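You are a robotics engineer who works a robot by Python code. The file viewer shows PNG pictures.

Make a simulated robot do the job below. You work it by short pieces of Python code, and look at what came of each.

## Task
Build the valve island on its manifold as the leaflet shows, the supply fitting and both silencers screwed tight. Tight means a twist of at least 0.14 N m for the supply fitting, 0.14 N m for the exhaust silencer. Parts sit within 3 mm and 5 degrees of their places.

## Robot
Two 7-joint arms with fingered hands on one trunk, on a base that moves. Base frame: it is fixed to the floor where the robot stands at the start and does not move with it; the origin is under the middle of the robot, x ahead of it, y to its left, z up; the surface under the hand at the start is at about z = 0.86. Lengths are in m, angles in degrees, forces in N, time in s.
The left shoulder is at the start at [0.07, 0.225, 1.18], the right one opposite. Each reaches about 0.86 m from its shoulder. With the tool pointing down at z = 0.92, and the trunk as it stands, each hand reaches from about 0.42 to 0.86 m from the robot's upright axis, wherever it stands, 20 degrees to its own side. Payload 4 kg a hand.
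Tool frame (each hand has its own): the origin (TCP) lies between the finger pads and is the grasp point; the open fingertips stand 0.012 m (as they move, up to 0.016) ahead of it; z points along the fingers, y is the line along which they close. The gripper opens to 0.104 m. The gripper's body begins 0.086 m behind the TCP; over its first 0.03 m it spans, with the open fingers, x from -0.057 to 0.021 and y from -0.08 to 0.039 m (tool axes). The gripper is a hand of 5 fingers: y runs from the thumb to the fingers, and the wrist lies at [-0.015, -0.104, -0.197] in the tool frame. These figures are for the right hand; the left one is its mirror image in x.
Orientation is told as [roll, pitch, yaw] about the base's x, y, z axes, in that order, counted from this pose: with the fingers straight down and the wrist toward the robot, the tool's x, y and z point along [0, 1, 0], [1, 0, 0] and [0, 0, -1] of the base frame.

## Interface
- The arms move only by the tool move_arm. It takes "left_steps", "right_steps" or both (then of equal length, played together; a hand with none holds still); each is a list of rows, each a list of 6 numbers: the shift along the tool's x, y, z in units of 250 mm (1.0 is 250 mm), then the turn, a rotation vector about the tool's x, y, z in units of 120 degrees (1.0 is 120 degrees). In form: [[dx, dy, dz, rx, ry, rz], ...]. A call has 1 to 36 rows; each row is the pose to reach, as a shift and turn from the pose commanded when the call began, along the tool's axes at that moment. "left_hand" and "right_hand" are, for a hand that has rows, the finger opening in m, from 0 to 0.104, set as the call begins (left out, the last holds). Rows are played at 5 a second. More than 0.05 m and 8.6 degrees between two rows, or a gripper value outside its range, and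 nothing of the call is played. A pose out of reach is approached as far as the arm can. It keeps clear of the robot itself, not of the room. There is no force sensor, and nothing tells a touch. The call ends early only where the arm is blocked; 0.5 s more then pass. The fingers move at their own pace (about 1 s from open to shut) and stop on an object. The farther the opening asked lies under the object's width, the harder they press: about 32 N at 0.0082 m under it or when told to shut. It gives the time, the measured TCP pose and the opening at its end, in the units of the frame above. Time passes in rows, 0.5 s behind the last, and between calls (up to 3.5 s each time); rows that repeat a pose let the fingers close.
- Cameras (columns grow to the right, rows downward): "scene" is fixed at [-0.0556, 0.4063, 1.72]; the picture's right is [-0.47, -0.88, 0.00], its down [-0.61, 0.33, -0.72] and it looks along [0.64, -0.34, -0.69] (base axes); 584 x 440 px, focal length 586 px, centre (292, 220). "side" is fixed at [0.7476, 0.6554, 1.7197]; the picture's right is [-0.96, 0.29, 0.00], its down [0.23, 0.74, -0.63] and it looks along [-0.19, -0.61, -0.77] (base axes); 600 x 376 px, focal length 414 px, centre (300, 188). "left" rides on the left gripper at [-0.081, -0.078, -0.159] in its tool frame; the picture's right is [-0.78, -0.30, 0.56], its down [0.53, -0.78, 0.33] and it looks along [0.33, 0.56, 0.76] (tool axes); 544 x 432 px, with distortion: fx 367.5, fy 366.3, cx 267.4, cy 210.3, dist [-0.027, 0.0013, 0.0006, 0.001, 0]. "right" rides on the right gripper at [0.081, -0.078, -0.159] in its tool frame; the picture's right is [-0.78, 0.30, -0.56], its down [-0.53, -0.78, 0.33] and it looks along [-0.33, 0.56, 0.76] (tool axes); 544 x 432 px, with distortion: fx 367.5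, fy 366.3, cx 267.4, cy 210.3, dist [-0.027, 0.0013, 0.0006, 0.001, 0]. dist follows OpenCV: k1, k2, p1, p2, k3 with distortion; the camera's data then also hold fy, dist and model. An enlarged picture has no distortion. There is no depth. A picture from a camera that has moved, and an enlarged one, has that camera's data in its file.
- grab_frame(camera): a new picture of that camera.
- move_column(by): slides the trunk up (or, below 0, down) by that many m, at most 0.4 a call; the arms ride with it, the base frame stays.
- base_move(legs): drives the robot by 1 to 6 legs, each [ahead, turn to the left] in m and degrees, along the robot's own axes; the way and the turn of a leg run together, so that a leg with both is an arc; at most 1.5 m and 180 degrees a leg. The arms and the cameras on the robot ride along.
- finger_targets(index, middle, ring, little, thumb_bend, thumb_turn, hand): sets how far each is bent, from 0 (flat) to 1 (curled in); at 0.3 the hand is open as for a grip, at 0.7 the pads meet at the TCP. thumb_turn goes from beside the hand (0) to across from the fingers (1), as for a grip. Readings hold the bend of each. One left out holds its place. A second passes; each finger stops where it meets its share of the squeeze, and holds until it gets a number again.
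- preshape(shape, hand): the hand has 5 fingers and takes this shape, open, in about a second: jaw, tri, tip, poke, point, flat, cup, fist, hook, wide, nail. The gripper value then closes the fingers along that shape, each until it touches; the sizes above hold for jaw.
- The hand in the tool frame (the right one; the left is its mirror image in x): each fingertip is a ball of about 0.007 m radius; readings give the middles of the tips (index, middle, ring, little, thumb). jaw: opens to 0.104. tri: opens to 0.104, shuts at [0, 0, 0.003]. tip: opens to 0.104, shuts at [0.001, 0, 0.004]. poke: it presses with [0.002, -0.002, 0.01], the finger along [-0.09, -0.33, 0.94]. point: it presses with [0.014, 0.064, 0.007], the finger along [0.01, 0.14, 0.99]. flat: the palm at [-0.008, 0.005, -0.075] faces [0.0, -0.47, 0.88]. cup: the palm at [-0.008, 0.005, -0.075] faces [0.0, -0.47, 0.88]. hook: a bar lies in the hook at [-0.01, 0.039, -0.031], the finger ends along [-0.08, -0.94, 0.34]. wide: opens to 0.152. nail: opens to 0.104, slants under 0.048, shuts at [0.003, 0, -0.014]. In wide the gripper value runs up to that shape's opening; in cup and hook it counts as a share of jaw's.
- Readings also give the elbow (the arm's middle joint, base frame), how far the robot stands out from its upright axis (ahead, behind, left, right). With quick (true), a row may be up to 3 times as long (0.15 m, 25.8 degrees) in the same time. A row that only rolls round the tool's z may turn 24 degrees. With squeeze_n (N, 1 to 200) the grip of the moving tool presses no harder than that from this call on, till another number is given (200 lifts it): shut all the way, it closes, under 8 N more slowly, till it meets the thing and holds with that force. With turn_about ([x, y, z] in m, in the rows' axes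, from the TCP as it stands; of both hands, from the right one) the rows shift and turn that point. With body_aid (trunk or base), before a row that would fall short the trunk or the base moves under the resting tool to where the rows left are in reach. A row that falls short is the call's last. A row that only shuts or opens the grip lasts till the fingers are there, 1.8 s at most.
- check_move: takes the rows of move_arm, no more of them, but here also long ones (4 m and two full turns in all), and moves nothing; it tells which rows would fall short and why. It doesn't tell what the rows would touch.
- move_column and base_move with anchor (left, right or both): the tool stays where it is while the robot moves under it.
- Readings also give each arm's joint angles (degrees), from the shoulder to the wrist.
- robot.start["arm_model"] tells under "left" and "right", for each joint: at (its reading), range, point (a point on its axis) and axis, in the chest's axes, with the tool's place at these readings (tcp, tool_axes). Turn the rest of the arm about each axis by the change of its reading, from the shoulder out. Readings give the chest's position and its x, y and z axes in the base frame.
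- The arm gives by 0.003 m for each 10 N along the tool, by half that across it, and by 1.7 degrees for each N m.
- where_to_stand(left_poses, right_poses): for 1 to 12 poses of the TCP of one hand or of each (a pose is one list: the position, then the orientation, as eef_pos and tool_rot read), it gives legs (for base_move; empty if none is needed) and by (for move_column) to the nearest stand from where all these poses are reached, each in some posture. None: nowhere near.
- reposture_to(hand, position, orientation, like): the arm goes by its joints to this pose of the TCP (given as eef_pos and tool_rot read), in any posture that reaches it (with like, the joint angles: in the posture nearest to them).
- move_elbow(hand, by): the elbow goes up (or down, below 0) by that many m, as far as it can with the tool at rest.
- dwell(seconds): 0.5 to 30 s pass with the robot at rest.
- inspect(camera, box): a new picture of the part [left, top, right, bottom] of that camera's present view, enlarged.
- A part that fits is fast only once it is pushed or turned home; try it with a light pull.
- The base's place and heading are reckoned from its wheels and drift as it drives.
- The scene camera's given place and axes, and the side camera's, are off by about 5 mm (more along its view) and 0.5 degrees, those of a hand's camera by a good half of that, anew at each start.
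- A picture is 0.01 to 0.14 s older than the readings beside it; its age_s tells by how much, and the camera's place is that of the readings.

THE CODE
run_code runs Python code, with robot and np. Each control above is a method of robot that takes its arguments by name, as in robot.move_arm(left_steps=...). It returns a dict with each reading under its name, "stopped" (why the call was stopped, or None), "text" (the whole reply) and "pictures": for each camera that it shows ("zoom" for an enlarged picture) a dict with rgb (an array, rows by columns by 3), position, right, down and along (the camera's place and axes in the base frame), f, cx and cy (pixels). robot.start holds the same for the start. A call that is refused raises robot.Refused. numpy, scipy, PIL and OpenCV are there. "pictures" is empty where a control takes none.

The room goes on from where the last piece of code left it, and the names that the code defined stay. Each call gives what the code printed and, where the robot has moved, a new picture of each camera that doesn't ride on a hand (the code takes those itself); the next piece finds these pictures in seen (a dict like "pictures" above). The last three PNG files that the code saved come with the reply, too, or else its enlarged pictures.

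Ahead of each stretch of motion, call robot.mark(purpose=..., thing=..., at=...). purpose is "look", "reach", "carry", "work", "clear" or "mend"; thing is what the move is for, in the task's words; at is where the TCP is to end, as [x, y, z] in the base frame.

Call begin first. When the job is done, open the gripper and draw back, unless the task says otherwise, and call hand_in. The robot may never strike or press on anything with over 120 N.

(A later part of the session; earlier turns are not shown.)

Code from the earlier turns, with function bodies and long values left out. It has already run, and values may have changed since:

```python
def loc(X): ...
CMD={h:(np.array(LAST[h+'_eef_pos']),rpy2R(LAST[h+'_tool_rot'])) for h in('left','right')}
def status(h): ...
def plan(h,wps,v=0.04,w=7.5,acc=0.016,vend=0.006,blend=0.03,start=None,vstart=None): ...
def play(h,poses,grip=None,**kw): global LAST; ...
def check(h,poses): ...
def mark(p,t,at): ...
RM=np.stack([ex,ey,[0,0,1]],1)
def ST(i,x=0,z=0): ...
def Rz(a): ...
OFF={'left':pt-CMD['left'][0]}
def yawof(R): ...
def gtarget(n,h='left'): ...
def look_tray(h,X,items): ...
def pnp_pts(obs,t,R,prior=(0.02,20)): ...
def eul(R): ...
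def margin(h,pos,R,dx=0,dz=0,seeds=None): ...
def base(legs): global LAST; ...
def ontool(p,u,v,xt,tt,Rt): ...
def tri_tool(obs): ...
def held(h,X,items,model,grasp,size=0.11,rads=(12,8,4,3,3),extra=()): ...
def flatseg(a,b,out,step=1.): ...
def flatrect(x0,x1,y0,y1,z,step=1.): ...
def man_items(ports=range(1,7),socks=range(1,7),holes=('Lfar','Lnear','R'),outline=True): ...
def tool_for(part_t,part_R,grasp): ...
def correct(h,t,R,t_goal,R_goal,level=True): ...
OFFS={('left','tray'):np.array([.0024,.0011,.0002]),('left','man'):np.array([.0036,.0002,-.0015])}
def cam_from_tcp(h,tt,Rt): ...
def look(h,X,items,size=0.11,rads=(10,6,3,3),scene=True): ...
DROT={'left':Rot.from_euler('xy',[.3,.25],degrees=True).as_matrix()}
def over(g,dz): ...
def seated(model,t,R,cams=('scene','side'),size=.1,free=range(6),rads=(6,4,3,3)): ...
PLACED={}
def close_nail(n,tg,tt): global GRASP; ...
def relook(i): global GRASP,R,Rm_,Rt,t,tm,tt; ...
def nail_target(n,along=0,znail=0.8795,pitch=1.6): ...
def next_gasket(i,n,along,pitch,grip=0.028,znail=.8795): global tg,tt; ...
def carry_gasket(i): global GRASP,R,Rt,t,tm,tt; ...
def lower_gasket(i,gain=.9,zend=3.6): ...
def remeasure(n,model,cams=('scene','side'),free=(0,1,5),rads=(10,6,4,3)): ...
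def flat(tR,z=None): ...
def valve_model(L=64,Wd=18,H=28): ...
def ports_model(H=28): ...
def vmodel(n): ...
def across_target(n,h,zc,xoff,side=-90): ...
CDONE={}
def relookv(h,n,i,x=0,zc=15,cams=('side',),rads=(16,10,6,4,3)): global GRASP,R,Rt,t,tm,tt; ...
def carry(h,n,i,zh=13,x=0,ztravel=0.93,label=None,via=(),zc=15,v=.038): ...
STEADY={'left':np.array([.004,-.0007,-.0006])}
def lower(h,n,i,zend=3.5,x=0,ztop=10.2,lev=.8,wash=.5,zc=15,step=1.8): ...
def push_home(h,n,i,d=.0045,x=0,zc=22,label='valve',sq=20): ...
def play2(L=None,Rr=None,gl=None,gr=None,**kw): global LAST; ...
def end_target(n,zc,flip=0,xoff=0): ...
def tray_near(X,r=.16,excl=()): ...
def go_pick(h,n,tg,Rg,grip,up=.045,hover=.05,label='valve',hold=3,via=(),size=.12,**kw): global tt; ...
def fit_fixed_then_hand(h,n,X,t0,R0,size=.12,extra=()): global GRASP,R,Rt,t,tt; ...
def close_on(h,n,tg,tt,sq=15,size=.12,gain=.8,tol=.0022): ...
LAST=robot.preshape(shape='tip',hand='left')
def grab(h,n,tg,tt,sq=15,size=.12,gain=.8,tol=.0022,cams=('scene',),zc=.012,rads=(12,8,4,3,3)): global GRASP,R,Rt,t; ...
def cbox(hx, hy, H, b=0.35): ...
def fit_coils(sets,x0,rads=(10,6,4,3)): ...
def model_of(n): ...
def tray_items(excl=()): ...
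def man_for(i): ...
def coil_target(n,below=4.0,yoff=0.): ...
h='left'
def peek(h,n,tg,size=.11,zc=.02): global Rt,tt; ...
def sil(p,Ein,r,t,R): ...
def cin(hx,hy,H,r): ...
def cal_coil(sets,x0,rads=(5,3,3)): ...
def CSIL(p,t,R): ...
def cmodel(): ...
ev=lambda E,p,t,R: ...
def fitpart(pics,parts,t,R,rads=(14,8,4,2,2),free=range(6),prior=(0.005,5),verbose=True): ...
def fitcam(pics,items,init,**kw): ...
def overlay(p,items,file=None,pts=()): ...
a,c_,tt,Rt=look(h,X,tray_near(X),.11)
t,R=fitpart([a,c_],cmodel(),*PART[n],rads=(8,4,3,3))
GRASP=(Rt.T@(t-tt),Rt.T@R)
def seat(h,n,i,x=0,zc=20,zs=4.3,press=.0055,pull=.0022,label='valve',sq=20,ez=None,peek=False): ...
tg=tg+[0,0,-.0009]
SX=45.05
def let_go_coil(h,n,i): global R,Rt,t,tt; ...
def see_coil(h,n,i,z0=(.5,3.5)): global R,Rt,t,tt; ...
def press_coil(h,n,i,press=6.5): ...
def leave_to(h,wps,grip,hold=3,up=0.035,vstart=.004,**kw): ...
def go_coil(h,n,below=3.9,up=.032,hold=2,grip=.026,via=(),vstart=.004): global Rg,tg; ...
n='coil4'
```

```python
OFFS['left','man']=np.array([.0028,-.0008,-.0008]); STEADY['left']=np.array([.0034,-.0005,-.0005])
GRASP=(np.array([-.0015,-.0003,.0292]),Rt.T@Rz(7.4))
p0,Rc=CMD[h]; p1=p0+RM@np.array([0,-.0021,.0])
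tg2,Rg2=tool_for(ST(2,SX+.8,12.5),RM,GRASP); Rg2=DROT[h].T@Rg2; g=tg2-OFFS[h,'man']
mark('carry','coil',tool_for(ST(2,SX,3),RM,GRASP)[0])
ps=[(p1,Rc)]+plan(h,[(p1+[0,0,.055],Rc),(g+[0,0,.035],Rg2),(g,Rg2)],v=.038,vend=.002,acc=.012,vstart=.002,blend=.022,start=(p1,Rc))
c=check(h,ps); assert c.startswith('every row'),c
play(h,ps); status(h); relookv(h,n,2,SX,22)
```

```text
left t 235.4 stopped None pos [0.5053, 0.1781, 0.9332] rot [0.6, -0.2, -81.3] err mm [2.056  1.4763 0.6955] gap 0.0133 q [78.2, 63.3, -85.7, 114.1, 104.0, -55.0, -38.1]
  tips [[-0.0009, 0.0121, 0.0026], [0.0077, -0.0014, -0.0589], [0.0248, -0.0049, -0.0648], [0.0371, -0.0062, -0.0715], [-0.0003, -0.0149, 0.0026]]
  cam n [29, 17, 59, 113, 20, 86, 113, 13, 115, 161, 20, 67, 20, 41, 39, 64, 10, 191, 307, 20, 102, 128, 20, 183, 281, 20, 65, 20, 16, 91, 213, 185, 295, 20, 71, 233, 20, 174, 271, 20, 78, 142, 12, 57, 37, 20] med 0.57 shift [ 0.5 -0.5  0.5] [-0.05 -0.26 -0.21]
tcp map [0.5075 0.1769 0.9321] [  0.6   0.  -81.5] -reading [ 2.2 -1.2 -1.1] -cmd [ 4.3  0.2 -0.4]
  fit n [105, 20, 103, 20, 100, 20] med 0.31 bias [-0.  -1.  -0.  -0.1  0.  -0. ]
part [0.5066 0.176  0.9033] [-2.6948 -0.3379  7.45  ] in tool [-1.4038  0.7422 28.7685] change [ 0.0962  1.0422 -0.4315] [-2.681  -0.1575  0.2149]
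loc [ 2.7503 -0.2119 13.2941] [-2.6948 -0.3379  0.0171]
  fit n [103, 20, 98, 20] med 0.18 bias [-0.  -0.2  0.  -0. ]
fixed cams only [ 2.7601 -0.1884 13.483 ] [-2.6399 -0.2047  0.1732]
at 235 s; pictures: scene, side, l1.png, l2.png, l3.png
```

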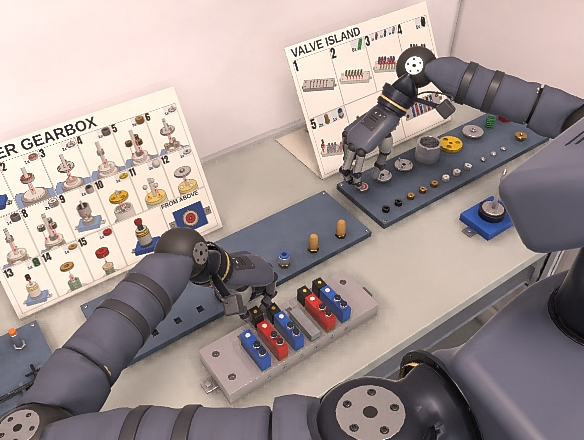

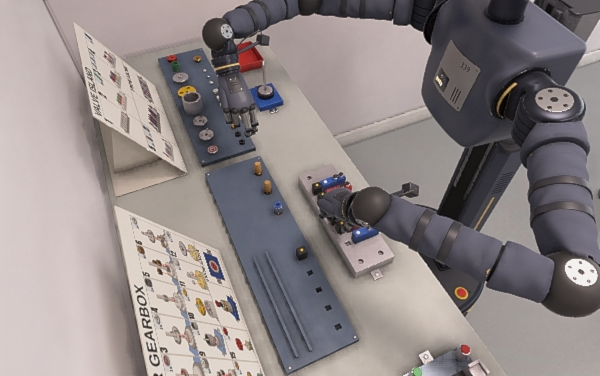

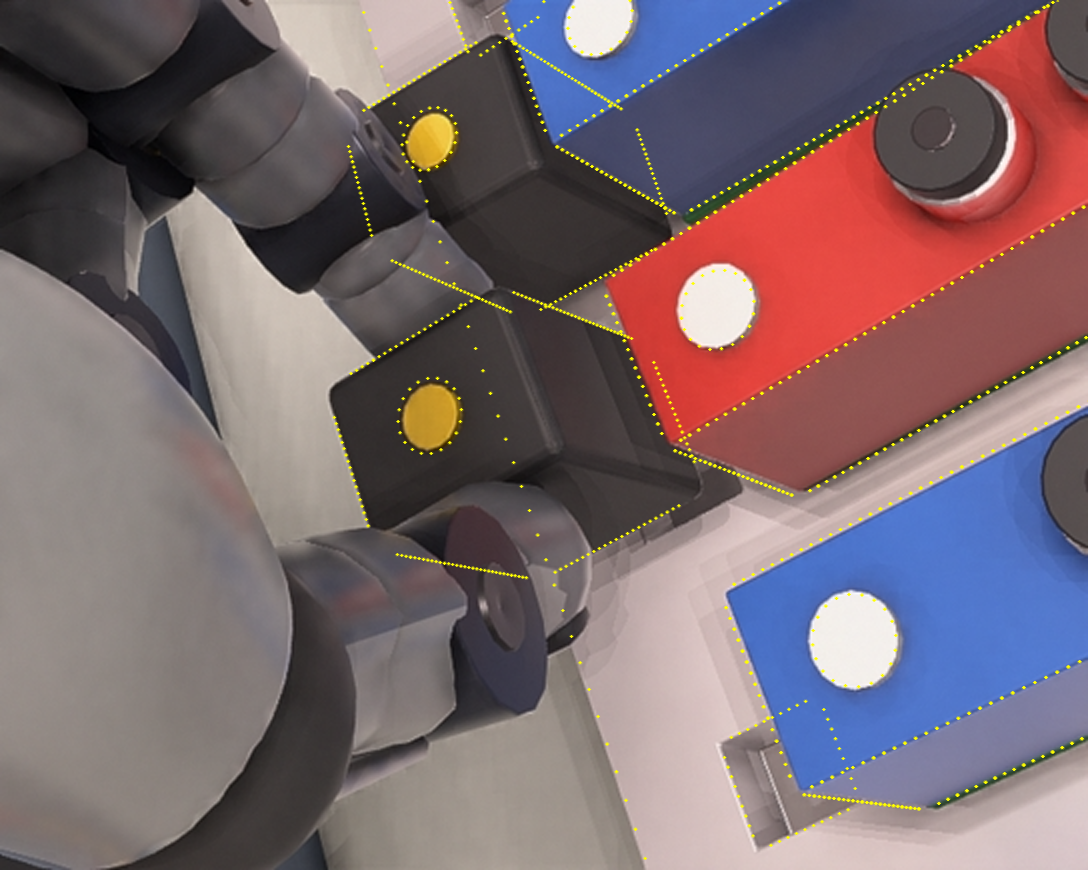

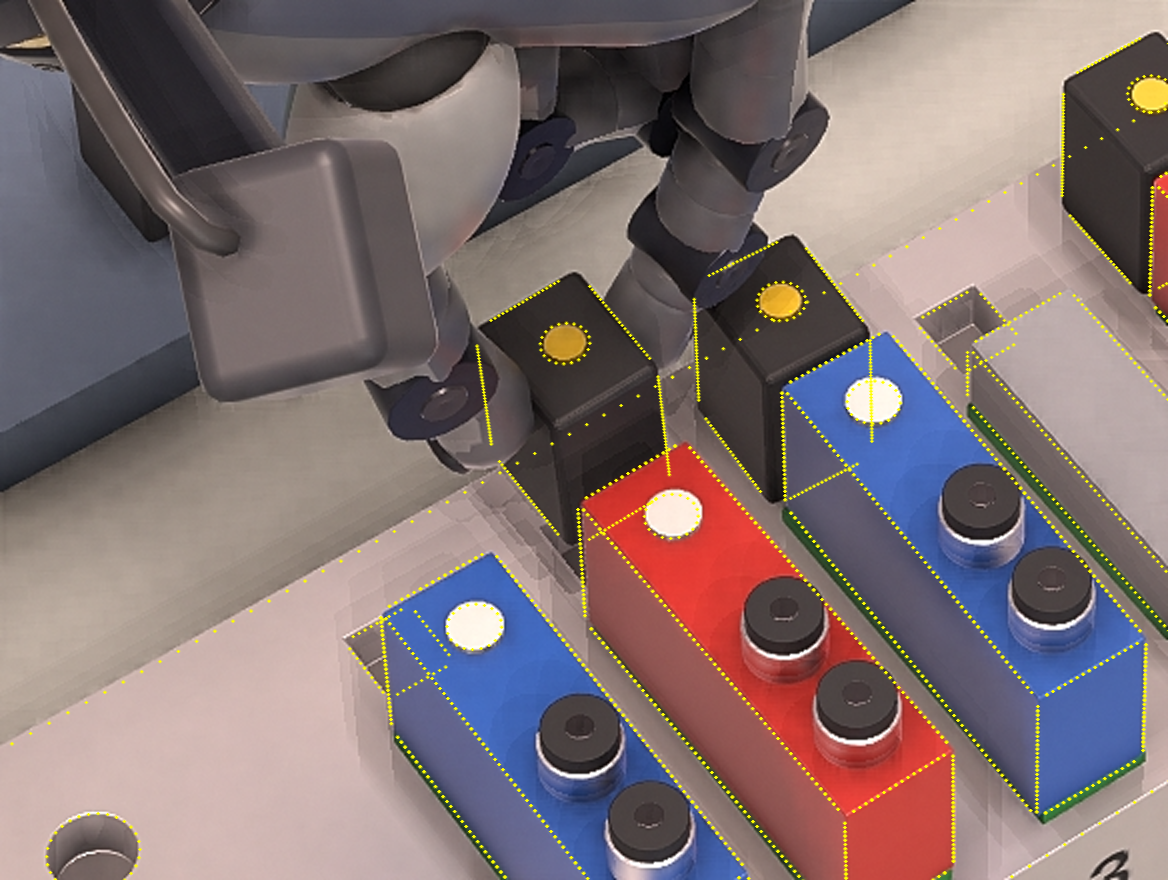

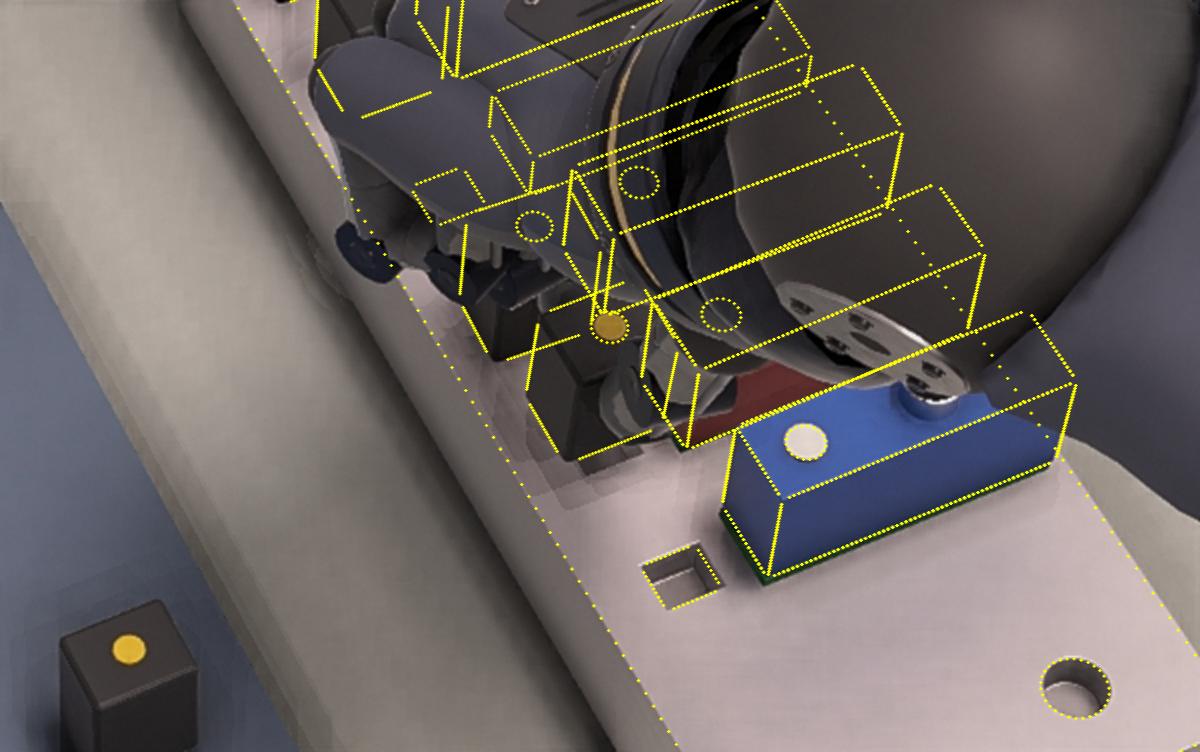

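```python
lower('left',n,2,zend=4.2,x=SX,wash=.4,zc=22,ztop=9.8,lev=.5,step=2.)
if loc(t)[2]<5.2 and np.abs(eul(RM.T@R)[:2]).max()<4: let_go_coil(h,n,2)
```

```text
left t 236.9 stopped None pos [0.5021, 0.1775, 0.9236] rot [0.2, 1.1, -81.2] err mm [1.0834 1.3856 0.1834] gap 0.0133 q [77.6, 62.7, -86.5, 114.3, 102.2, -55.0, -36.8]
  tips [[-0.0009, 0.0121, 0.0026], [0.0077, -0.0014, -0.0589], [0.0248, -0.0049, -0.0648], [0.0371, -0.0062, -0.0715], [-0.0003, -0.0149, 0.0026]]
  cam n [27, 13, 56, 113, 20, 85, 109, 11, 115, 162, 20, 57, 35, 34, 59, 142, 312, 20, 96, 121, 20, 175, 276, 20, 54, 17, 75, 212, 161, 269, 20, 49, 192, 174, 274, 20, 79, 144, 9, 33, 28] med 0.6 shift [ 0.4 -0.8  0.3] [-0.09 -0.21 -0.33]
tcp map [0.5044 0.1759 0.9224] [  0.2   1.3 -81.5] -reading [ 2.3 -1.6 -1.2] -cmd [ 3.4 -0.2 -1. ]
  fit n [87, 20, 86, 20, 105, 20] med 0.38 bias [ 0.  -1.1 -0.  -0.   0.   0.1]
part [0.5033 0.1757 0.8937] [-1.4075 -0.0961  7.4648] in tool [-1.2663  0.6989 28.698 ] change [ 0.1376 -0.0432 -0.0705] [ 0.0245  0.2295 -0.0359]
loc [-0.5636 -0.1218  3.7177] [-1.4075 -0.0961  0.0318]
  fit n [88, 20, 106, 20] med 0.16 bias [-0.  -0.1  0.   0. ]
fixed cams only [-0.5186 -0.0922  3.9738] [-1.3505 -0.0709  0.3591]
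left t 239.0 stopped None pos [0.5035, 0.1771, 0.9391] rot [0.3, 1.1, -81.4] err mm [2.5222 0.6881 1.6834] gap 0.0221 q [78.8, 62.7, -85.4, 114.6, 103.1, -56.6, -36.1]
  tips [[-0.0005, 0.0182, 0.004], [0.0076, -0.0039, -0.0513], [0.0252, -0.0071, -0.0576], [0.0358, -0.0081, -0.0644], [-0.0005, -0.0193, 0.0031]]
  cam n [25, 18, 54, 101, 20, 87, 113, 13, 115, 163, 20, 75, 15, 43, 38, 75, 18, 125, 312, 20, 120, 159, 20, 194, 309, 20, 76, 16, 20, 82, 208, 185, 293, 20, 72, 223, 20, 162, 266, 20, 70, 135, 10, 55, 28, 16] med 0.58 shift [-0.4 -0.7 -1.8] [-0.16 -0.2  -0.18]
tcp map [0.5051 0.1753 0.9359] [  0.3   1.2 -81.6] -reading [ 1.6 -1.8 -3.2] -cmd [ 4.2 -1.1 -1.5]
  fit n [86, 20, 88, 20, 114, 20] med 0.39 bias [-0.  -1.2 -0.  -0.   0.   0.2]
coil [-0.0777  0.2084  0.1772] [-0.1537 -0.5087  0.7388] tcp [ 1.2278 -0.754  45.9323]
at 239 s; pictures: scene, side, l1.png, l2.png, l3.png
```

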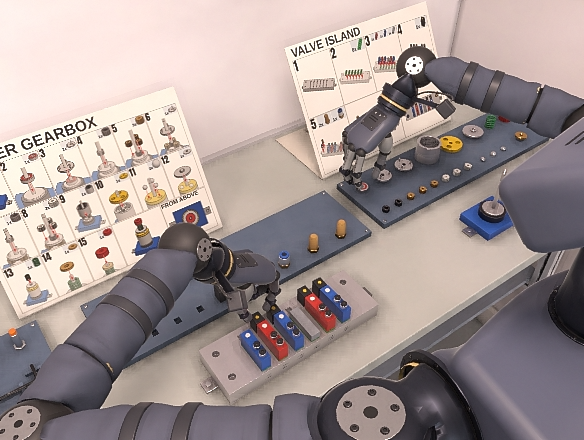

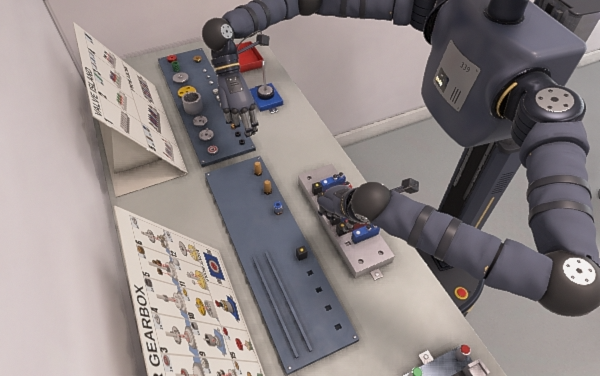

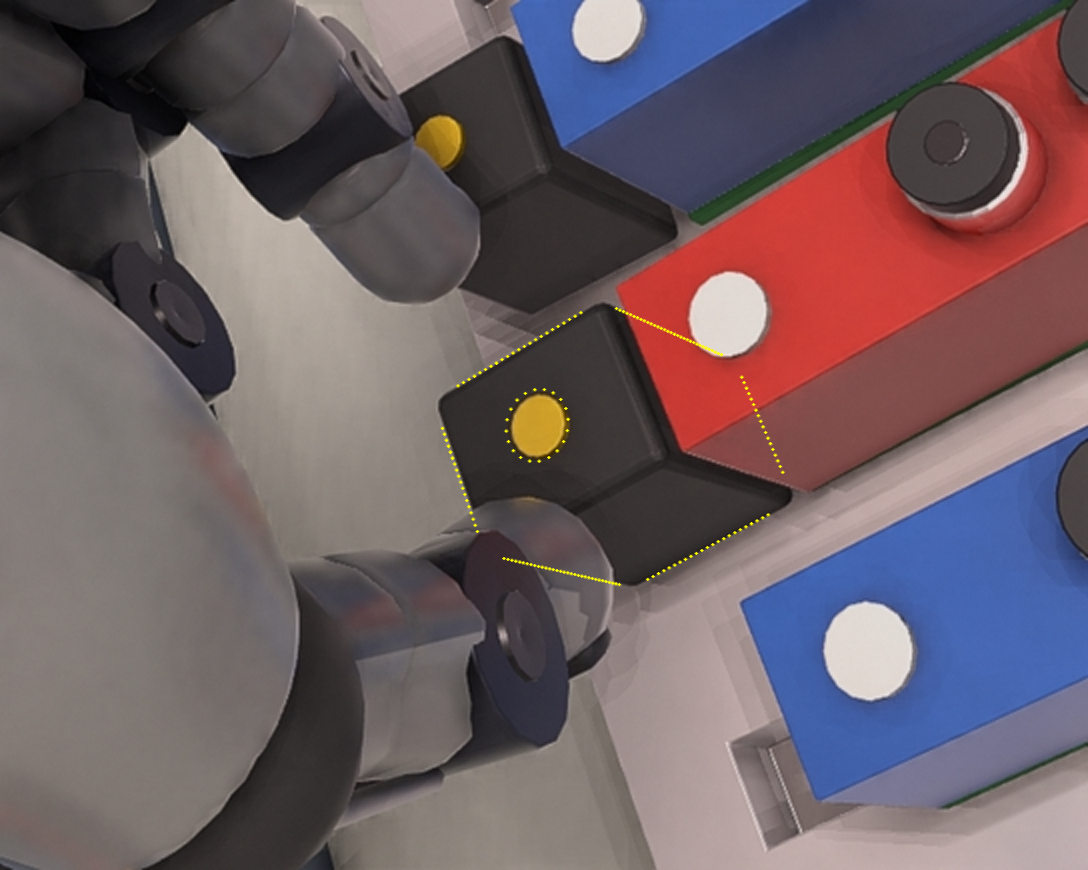

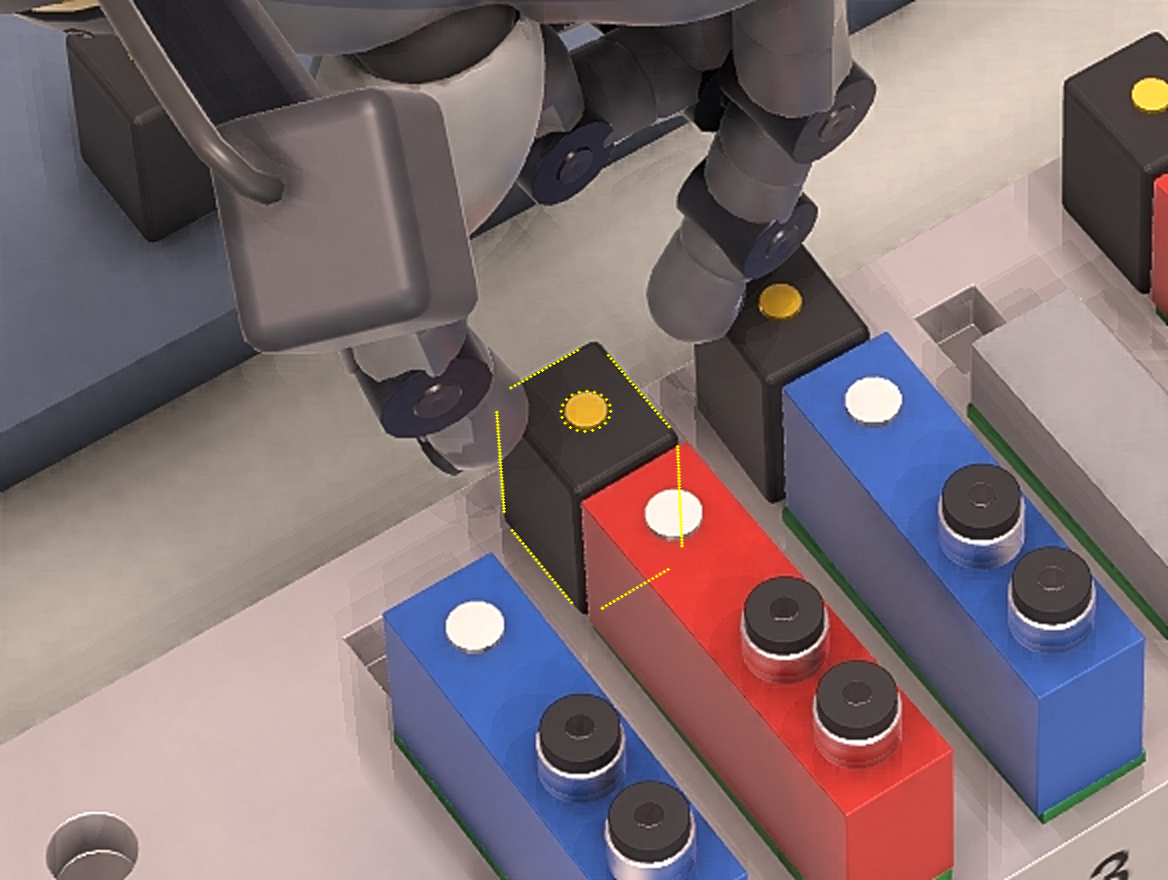

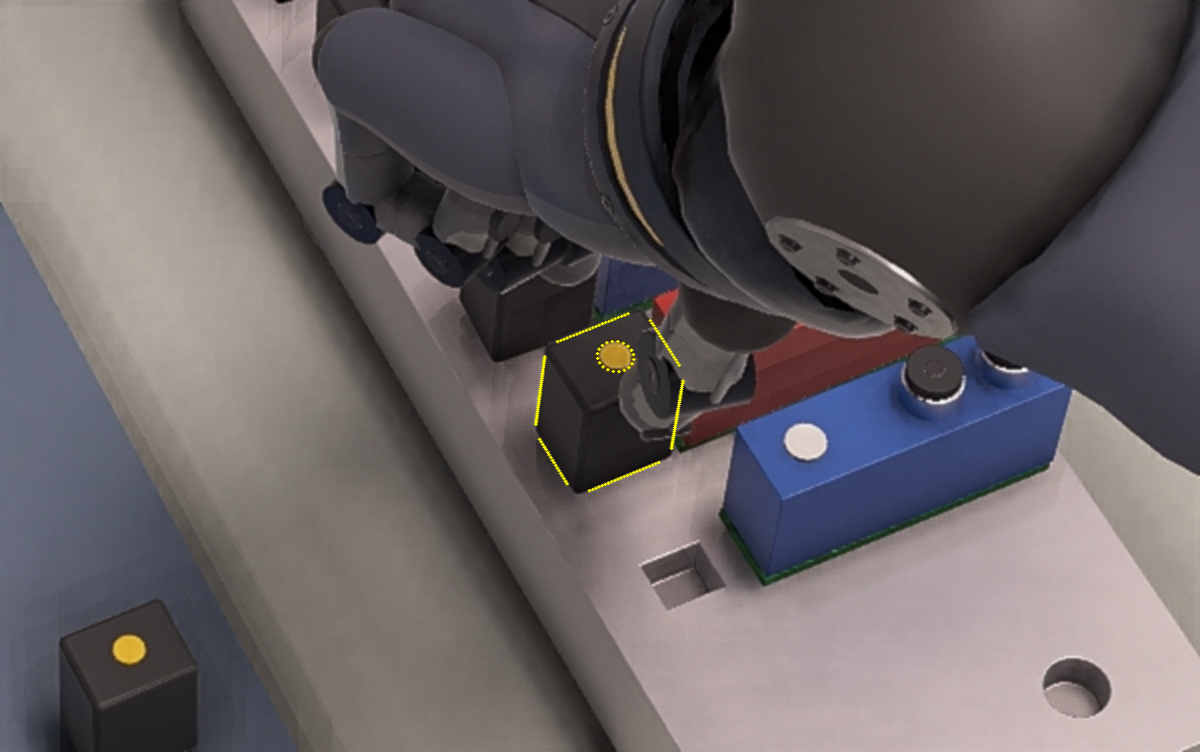

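```python
press_coil(h,n,2,press=5.8)
assert abs(loc(t)[2])<1.2 and np.abs(eul(RM.T@R)).max()<3.5 and OFF[h][2]>.0035
CDONE[2]=n; PLACED['C2']=flat((t,R)); OFFS['left','tray']=np.array([.0036,.0004,-.0009])
n='coil5'; go_coil(h,n,below=3.9,hold=0,vstart=.01,up=.028)
```

```text
left t 241.3 stopped None pos [0.5006, 0.1761, 0.9342] rot [0.5, 0.9, -81.3] err mm [ 0.575  -0.4438  6.4922] gap 0.0 q [78.1, 63.0, -85.5, 115.0, 102.6, -55.8, -36.3]
  tips [[-0.0025, 0.0019, 0.004], [0.0093, -0.0032, -0.0557], [0.0253, -0.0065, -0.0625], [0.0357, -0.0076, -0.0691], [0.0024, -0.0054, 0.0019]]
  cam n [29, 22, 56, 113, 20, 88, 116, 14, 117, 168, 20, 64, 18, 41, 36, 71, 16, 110, 312, 20, 118, 152, 20, 194, 307, 20, 66, 20, 17, 68, 211, 181, 290, 20, 69, 214, 10, 154, 264, 20, 71, 135, 9, 45, 31, 20] med 0.59 shift [ 0.9  0.4 -0.4] [-0.09 -0.24 -0.2 ]
tcp map [0.5034 0.1752 0.9319] [  0.5   1.1 -81.5] -reading [ 2.8 -0.9 -2.3] -cmd [ 3.3 -1.4  4.2]
  fit n [93, 0, 77, 0, 124, 0] med 0.23 bias [0. 0. 0. 0. 0. 0.]
coil [-0.1368  0.2307  0.7471] [0.2755 0.2942 0.0108] tcp [-0.5304 -0.6094 41.8753]
  fit n [73, 0, 130, 20] med 0.19 bias [0.  0.  0.  0.3]
coil5 moved [-0.0427 -0.037   0.    ] 7.688102681497084
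left t 243.2 stopped None pos [0.604, 0.2034, 0.9057] rot [0.2, -0.1, -81.8] err mm [-1.6967  3.1613  2.2146] gap 0.026 q [76.4, 52.2, -83.7, 88.1, 111.6, -61.0, -55.1]
  tips [[-0.0005, 0.02, 0.0039], [0.0083, -0.0045, -0.0467], [0.0252, -0.0066, -0.0542], [0.0367, -0.0086, -0.0619], [-0.001, -0.0214, 0.0034]]
  cam n [135, 20, 126, 20] med 0.24 shift [ 0.6 -0.1  0.3] [0.04 0.   0.02]
tcp map [0.606  0.202  0.9044] [ -0.    0.3 -81.8] -reading [ 2.  -1.4 -1.3] -cmd [0.3 1.8 1. ]
to go [ 3.2506 -1.3923 -1.8566]
at 243 s; pictures: scene, side, l3.png, l1.png, l2.png
```

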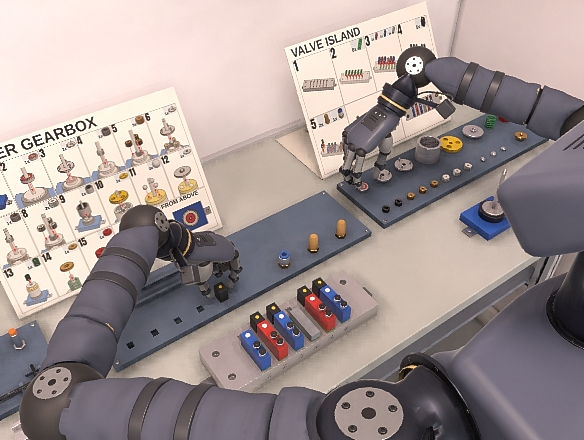

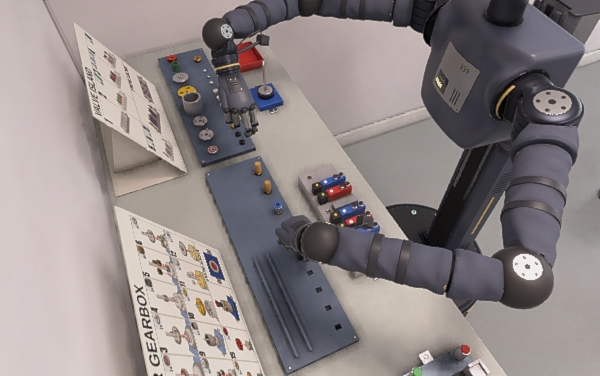

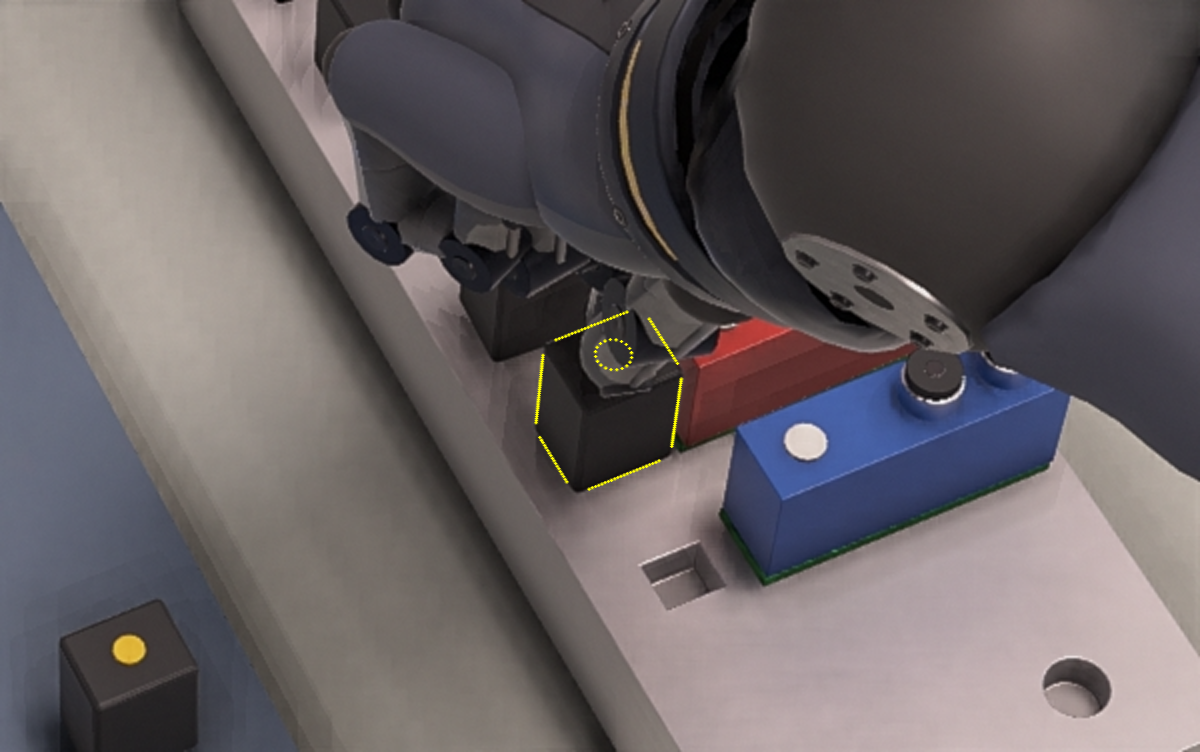

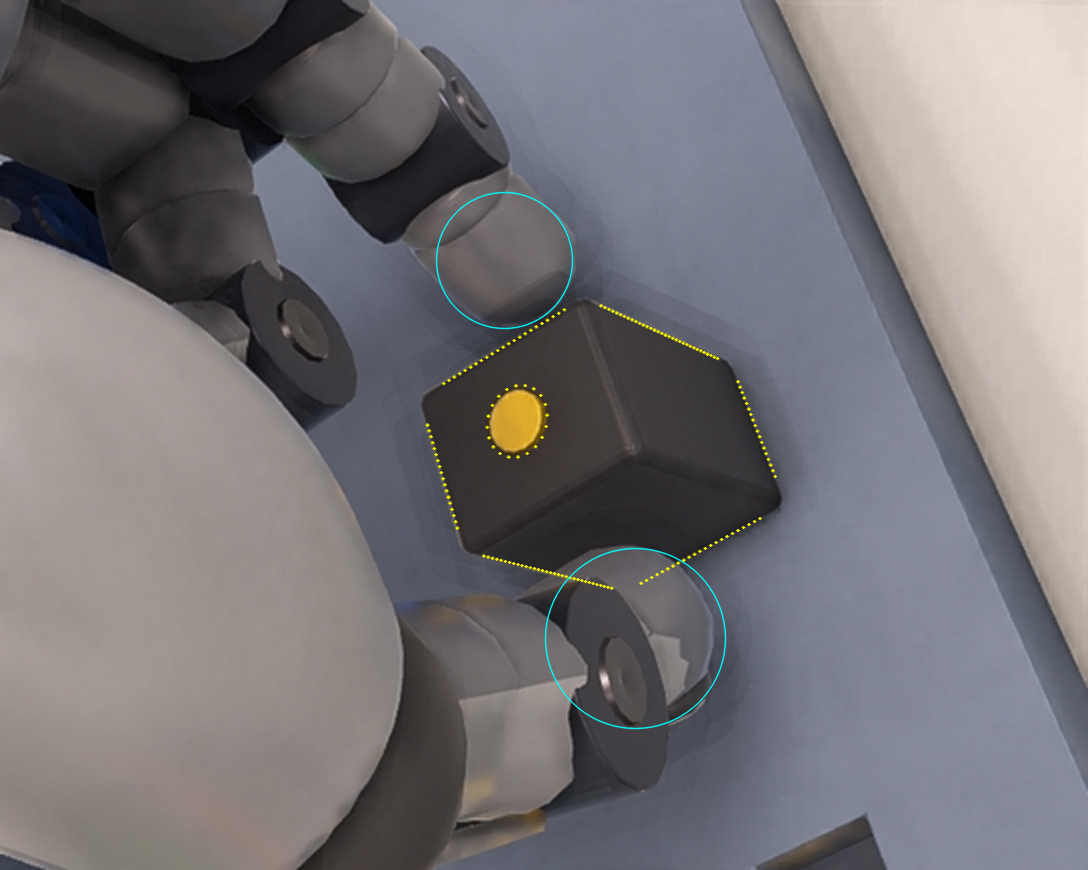

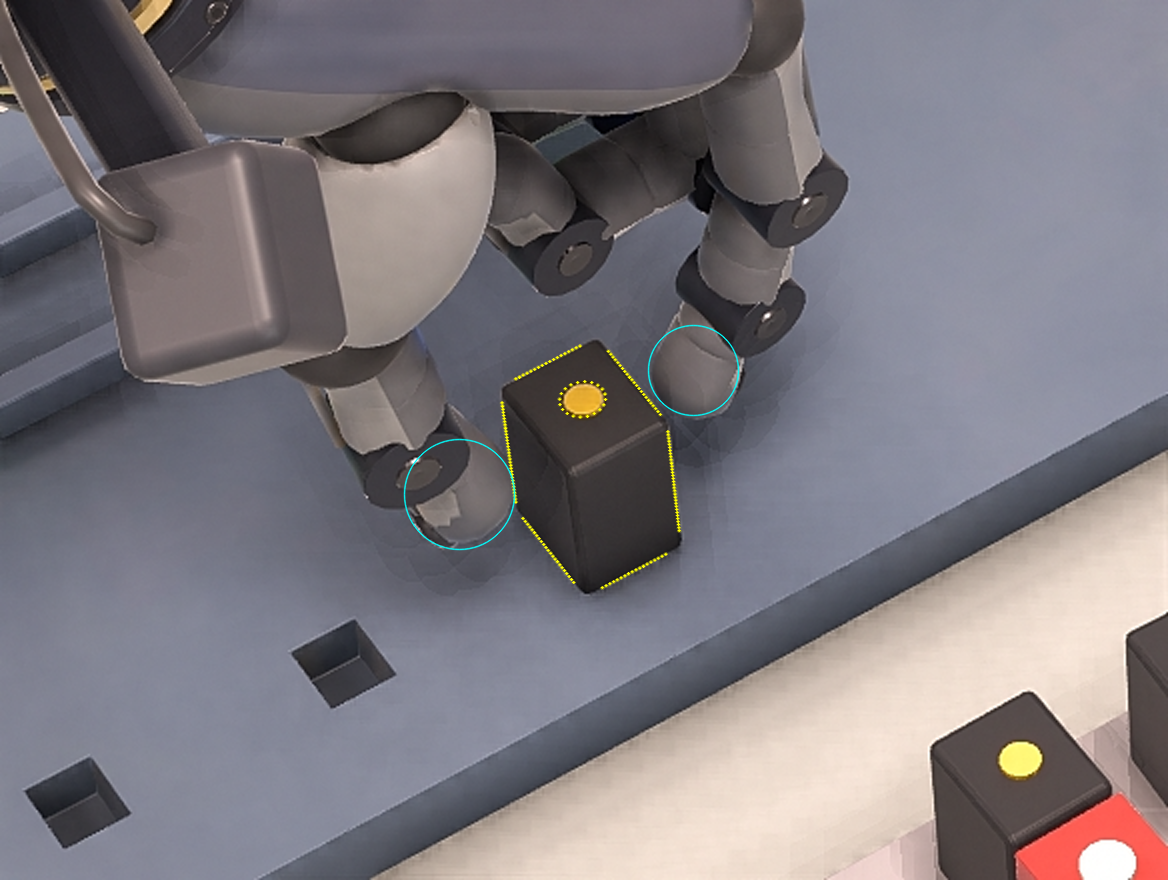

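```python
p0,Rc=CMD[h]; d=(tg-tt)*[.7,.9,.85]
play(h,[(p0+d*.6,Rc),(p0+d,Rc)]); peek(h,n,tg)
grab(h,n,tg,tt,sq=10,zc=.02,size=.11,tol=.0016,gain=.8,rads=(8,4,3,3))
assert .010<LAST['left_finger_gap']<.018 and np.abs(eul(R)[:2]).max()<3 and GRASP[0][2]<.0318
OFFS['left','man']=np.array([.0034,-.0005,-.0007]); STEADY['left']=np.array([.0036,-.0005,-.0008])
carry('left',n,1,x=SX+.8,zh=12.2,ztravel=.928,label='coil',zc=22)
```

```text
cam n [128, 20, 126, 20] med 0.23 shift [ 1.4 -0.6  0.2] [0.01 0.03 0.  ]
tcp map [0.6099 0.2    0.9016] [ -0.    0.2 -81.8] -reading [ 3.  -1.9 -1.2] -cmd [ 2.   1.  -0.3]
to go [-0.6533  0.6176  1.0254]
left t 245.2 stopped None pos [0.6066, 0.202, 0.9027] rot [0.2, -0.1, -81.8] err mm [-1.372   3.0144  0.7927] gap 0.0146 q [76.1, 51.5, -83.7, 87.2, 111.5, -60.8, -55.5]
  tips [[-0.0015, 0.0128, 0.0043], [0.0088, -0.0044, -0.0523], [0.0253, -0.0065, -0.0599], [0.0367, -0.0076, -0.0653], [0.0003, -0.0149, 0.0031]]
numpy/_core/fromnumeric.py:3860: RuntimeWarning: Mean of empty slice.
  return _methods._mean(a, axis=axis, dtype=dtype,
numpy/_core/_methods.py:144: RuntimeWarning: invalid value encountered in scalar divide
  ret = ret.dtype.type(ret / rcount)
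  cam n [] med nan shift [-0. -0.  0.] [0. 0. 0.]
tcp map [0.6086 0.2005 0.9013] [ -0.    0.2 -81.8] -reading [ 2.  -1.5 -1.4] -cmd [ 0.7  1.5 -0.6]
  fit n [112, 20, 128, 20] med 0.51 bias [ 0.  -1.2  0.  -0.3]
[0.6072 0.2006 0.873 ] [-0.4463  0.0409  7.7942] moved [-1.3222  0.4039  0.6905] in tool [-1.3907 -0.2179 28.2599]
left t 247.4 stopped None pos [0.5006, 0.2102, 0.9328] rot [0.1, 0.2, -81.8] err mm [2.226  1.3828 1.6437] gap 0.0143 q [75.2, 67.5, -82.1, 113.3, 107.1, -58.2, -43.9]
  tips [[-0.0015, 0.0128, 0.0043], [0.0095, -0.003, -0.059], [0.0248, -0.0051, -0.0663], [0.0366, -0.0053, -0.0704], [0.0003, -0.0149, 0.0031]]
  cam n [21, 112, 160, 20, 87, 112, 15, 32, 54, 13, 60, 94, 184, 295, 20, 10, 14, 111, 145, 20, 29, 59, 15, 13, 92, 210, 75, 142, 156, 269, 15, 44, 198, 115, 239, 20, 171, 269, 20, 9, 34, 50, 15, 34, 15] med 0.54 shift [-0.5 -0.2  0.3] [-0.11 -0.05 -0.08]
tcp map [0.5022 0.2088 0.9311] [ -0.1   0.4 -81.9] -reading [ 1.6 -1.4 -1.7] -cmd [ 3.9 -0.  -0.1]
  fit n [92, 20, 102, 20, 105, 20] med 0.35 bias [-0.  -1.  -0.   0.   0.  -0.2]
part [0.501  0.2092 0.9025] [0.4775 0.0485 7.6971] in tool [-1.1663 -0.3273 28.6193] change [ 0.2245 -0.1094  0.3593] [0.7423 0.0655 0.0171]
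loc [ 0.6864  0.3951 12.4674] [0.4775 0.0485 0.2642]
  fit n [102, 20, 106, 20] med 0.22 bias [-0.  -0.2  0.  -0.2]
fixed cams only [ 0.7015  0.4066 12.6717] [0.5175 0.1608 0.336 ]
at 247 s; pictures: scene, side, l1.png, l2.png, l3.png
```

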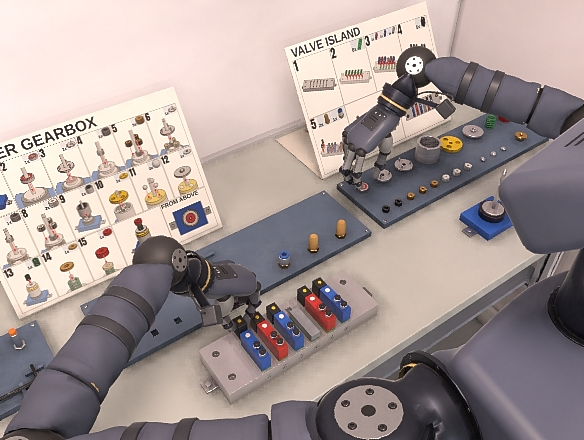

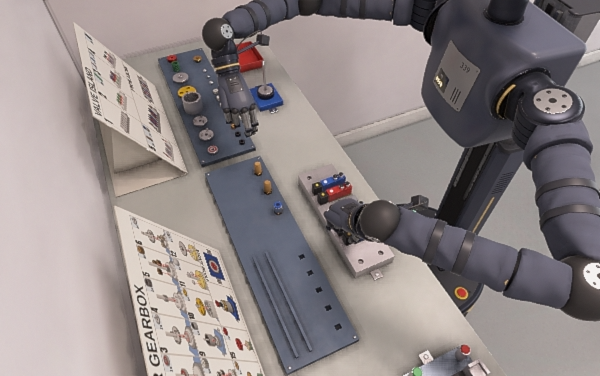

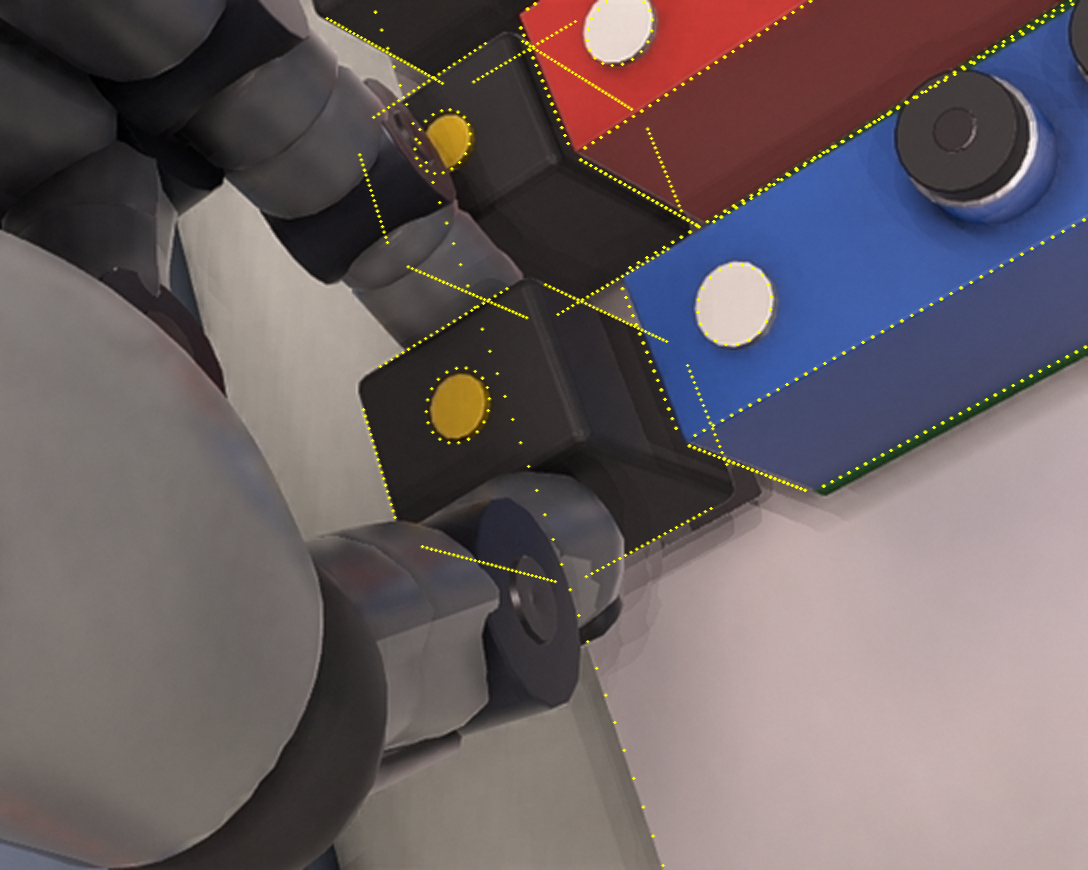

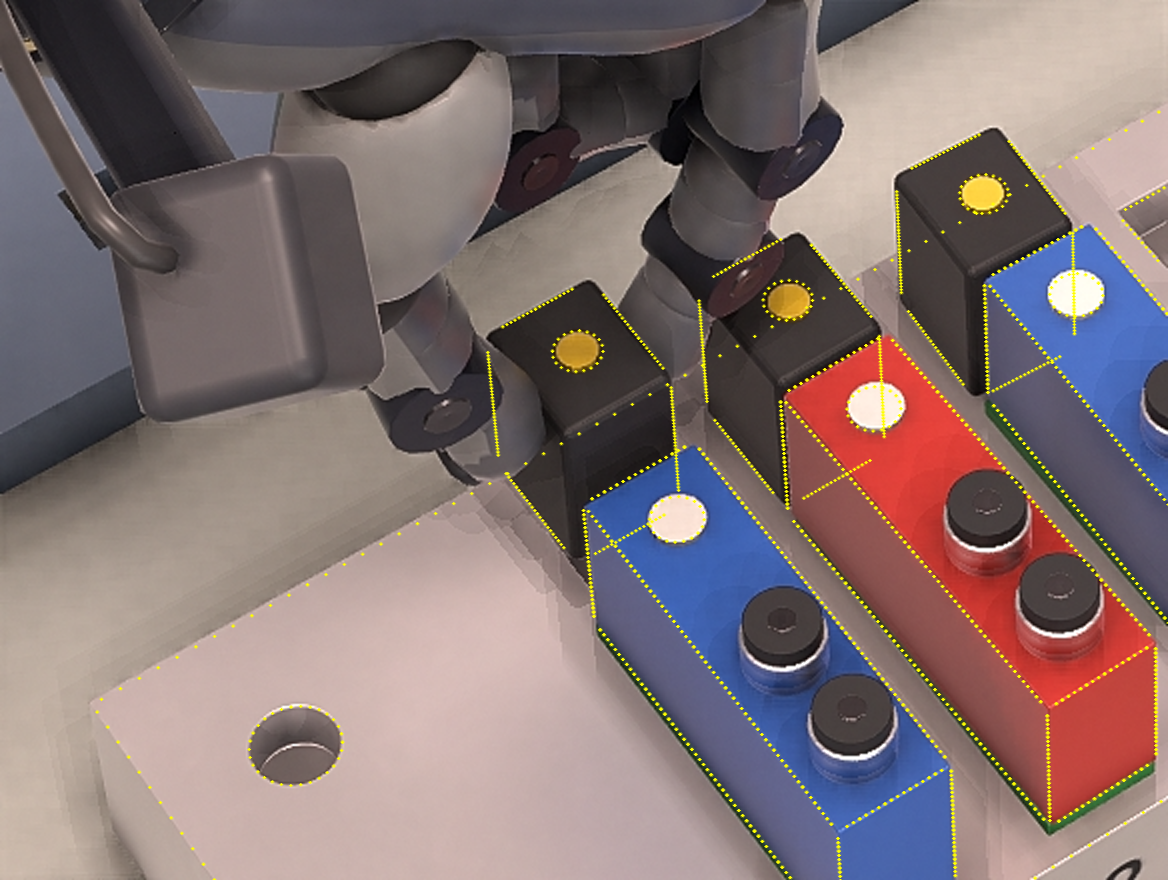

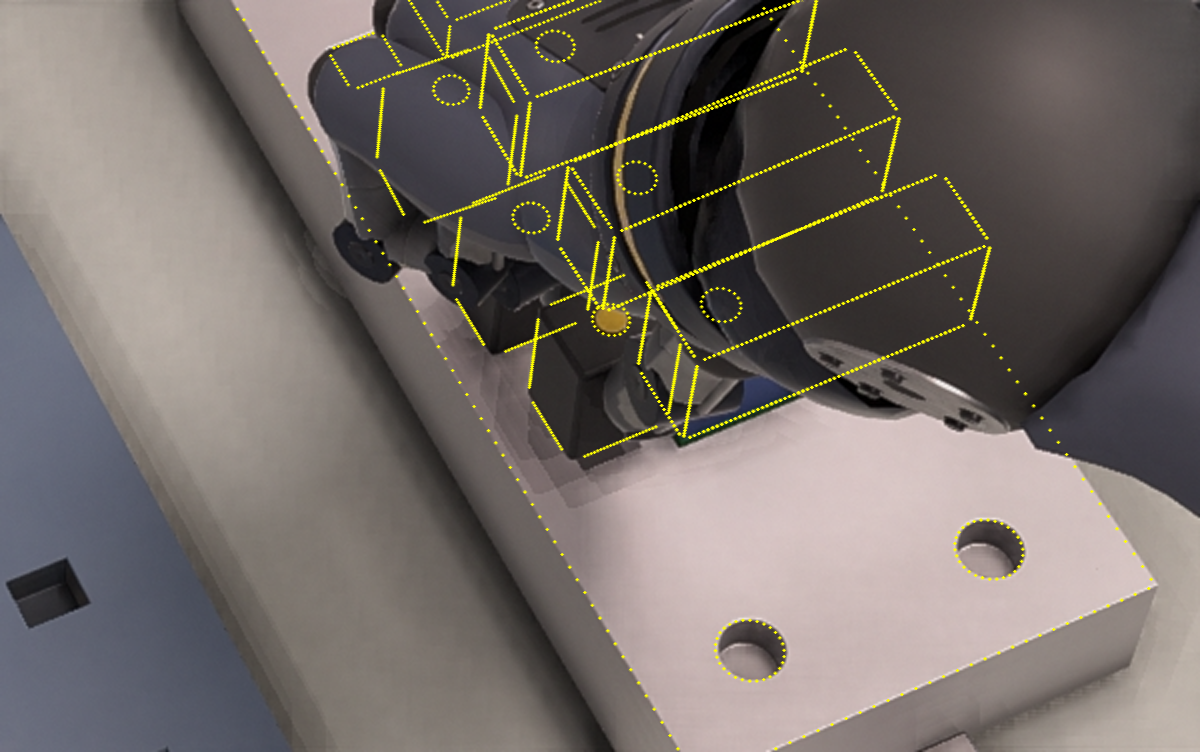

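```python
lower('left',n,1,zend=4.8,x=SX,wash=.4,zc=22,ztop=9.8,lev=.8,step=2.)
assert loc(t)[2]<5.4 and np.abs(eul(RM.T@R)[:2]).max()<4.5
let_go_coil(h,n,1)
assert abs(loc(t)[2])<1.2 and np.abs(eul(RM.T@R)).max()<3.2
press_coil(h,n,1,press=6.)
```

```text
left t 248.7 stopped None pos [0.4985, 0.2096, 0.9244] rot [0.3, 0.1, -82.1] err mm [1.4901 0.9933 0.9074] gap 0.0143 q [74.0, 67.6, -82.5, 113.5, 106.5, -57.0, -44.7]
  tips [[-0.0015, 0.0128, 0.0043], [0.0095, -0.003, -0.059], [0.0248, -0.0051, -0.0663], [0.0366, -0.0053, -0.0704], [0.0003, -0.0149, 0.0031]]
  cam n [12, 115, 162, 20, 77, 108, 17, 27, 48, 60, 80, 173, 275, 20, 92, 123, 20, 13, 54, 15, 79, 199, 83, 152, 135, 244, 31, 216, 111, 249, 20, 167, 267, 20, 20, 20, 26] med 0.62 shift [ 0.   0.3 -0.6] [-0.09  0.09 -0.08]
tcp map [0.5005 0.2086 0.9219] [ -0.    0.4 -82.2] -reading [ 2.  -1.  -2.5] -cmd [ 3.5  0.  -1.6]
  fit n [85, 20, 88, 20, 110, 20] med 0.35 bias [-0.  -1.1  0.  -0.   0.  -0.4]
part [0.4992 0.2087 0.8931] [-0.0421  0.4781  7.2383] in tool [-1.289  -0.0757 28.7536] change [-0.1228  0.2516  0.1344] [-0.4576 -0.4964  0.1569]
loc [-0.3192  0.1795  3.1312] [-0.0421  0.4781 -0.1947]
  fit n [86, 20, 112, 20] med 0.19 bias [-0.  -0.1  0.  -0.2]
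fixed cams only [-0.1092  0.297   3.5377] [0.1086 0.0759 0.1628]
left t 250.8 stopped None pos [0.4975, 0.2092, 0.9376] rot [0.3, 0.1, -82.1] err mm [0.5289 0.2958 0.1074] gap 0.0197 q [75.2, 67.9, -81.3, 114.0, 107.3, -58.6, -43.8]
  tips [[0.0002, 0.017, 0.0042], [0.0083, -0.004, -0.0535], [0.024, -0.007, -0.0618], [0.0369, -0.0064, -0.0668], [-0.0005, -0.0187, 0.0031]]
  cam n [18, 114, 165, 20, 85, 111, 14, 32, 70, 12, 60, 91, 192, 306, 20, 18, 21, 122, 162, 20, 33, 8, 69, 13, 11, 100, 216, 69, 136, 161, 277, 20, 44, 247, 115, 238, 20, 156, 261, 20, 12, 36, 59, 20, 25, 13] med 0.57 shift [0.8 0.6 1. ] [-0.19 -0.14 -0.09]
tcp map [0.5003 0.2086 0.9365] [  0.2   0.2 -82.2] -reading [ 2.8 -0.6 -1.1] -cmd [ 3.3 -0.3 -1. ]
  fit n [94, 20, 88, 20, 126, 20] med 0.33 bias [-0.  -1.1  0.  -0.   0.   0. ]
coil [-0.0845  0.4069  0.1685] [ 0.0251 -0.1464  0.3508] tcp [ 0.763  -0.0817 46.4709]
left t 253.3 stopped None pos [0.4972, 0.2113, 0.9341] rot [0.4, -0.1, -82.0] err mm [0.6339 2.8704 7.0635] gap 0.0 q [74.4, 67.9, -81.4, 113.9, 106.8, -57.9, -44.1]
  tips [[-0.0016, 0.0021, 0.0036], [0.0085, -0.0034, -0.0587], [0.025, -0.0055, -0.0632], [0.0361, -0.007, -0.0709], [0.0026, -0.0048, 0.0022]]
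  cam n [25, 115, 169, 20, 91, 119, 19, 33, 57, 20, 60, 91, 187, 302, 20, 14, 16, 117, 150, 20, 28, 63, 20, 16, 58, 209, 70, 138, 150, 264, 11, 39, 231, 117, 239, 20, 161, 259, 20, 31, 45, 10, 32, 20] med 0.55 shift [ 0.  -1.6 -0.5] [ 0.04 -0.08 -0.09]
tcp map [0.4995 0.2087 0.9318] [  0.3   0.3 -82.1] -reading [ 2.3 -2.6 -2.3] -cmd [2.9 0.3 4.7]
  fit n [93, 0, 83, 0, 122, 0] med 0.24 bias [0. 0. 0. 0. 0. 0.]
coil [-0.2892  0.0995  0.2853] [0.0887 0.4059 0.5902] tcp [-0.0564  0.173  41.7784]
at 253 s; pictures: scene, side, l1.png, l2.png, l3.png
```

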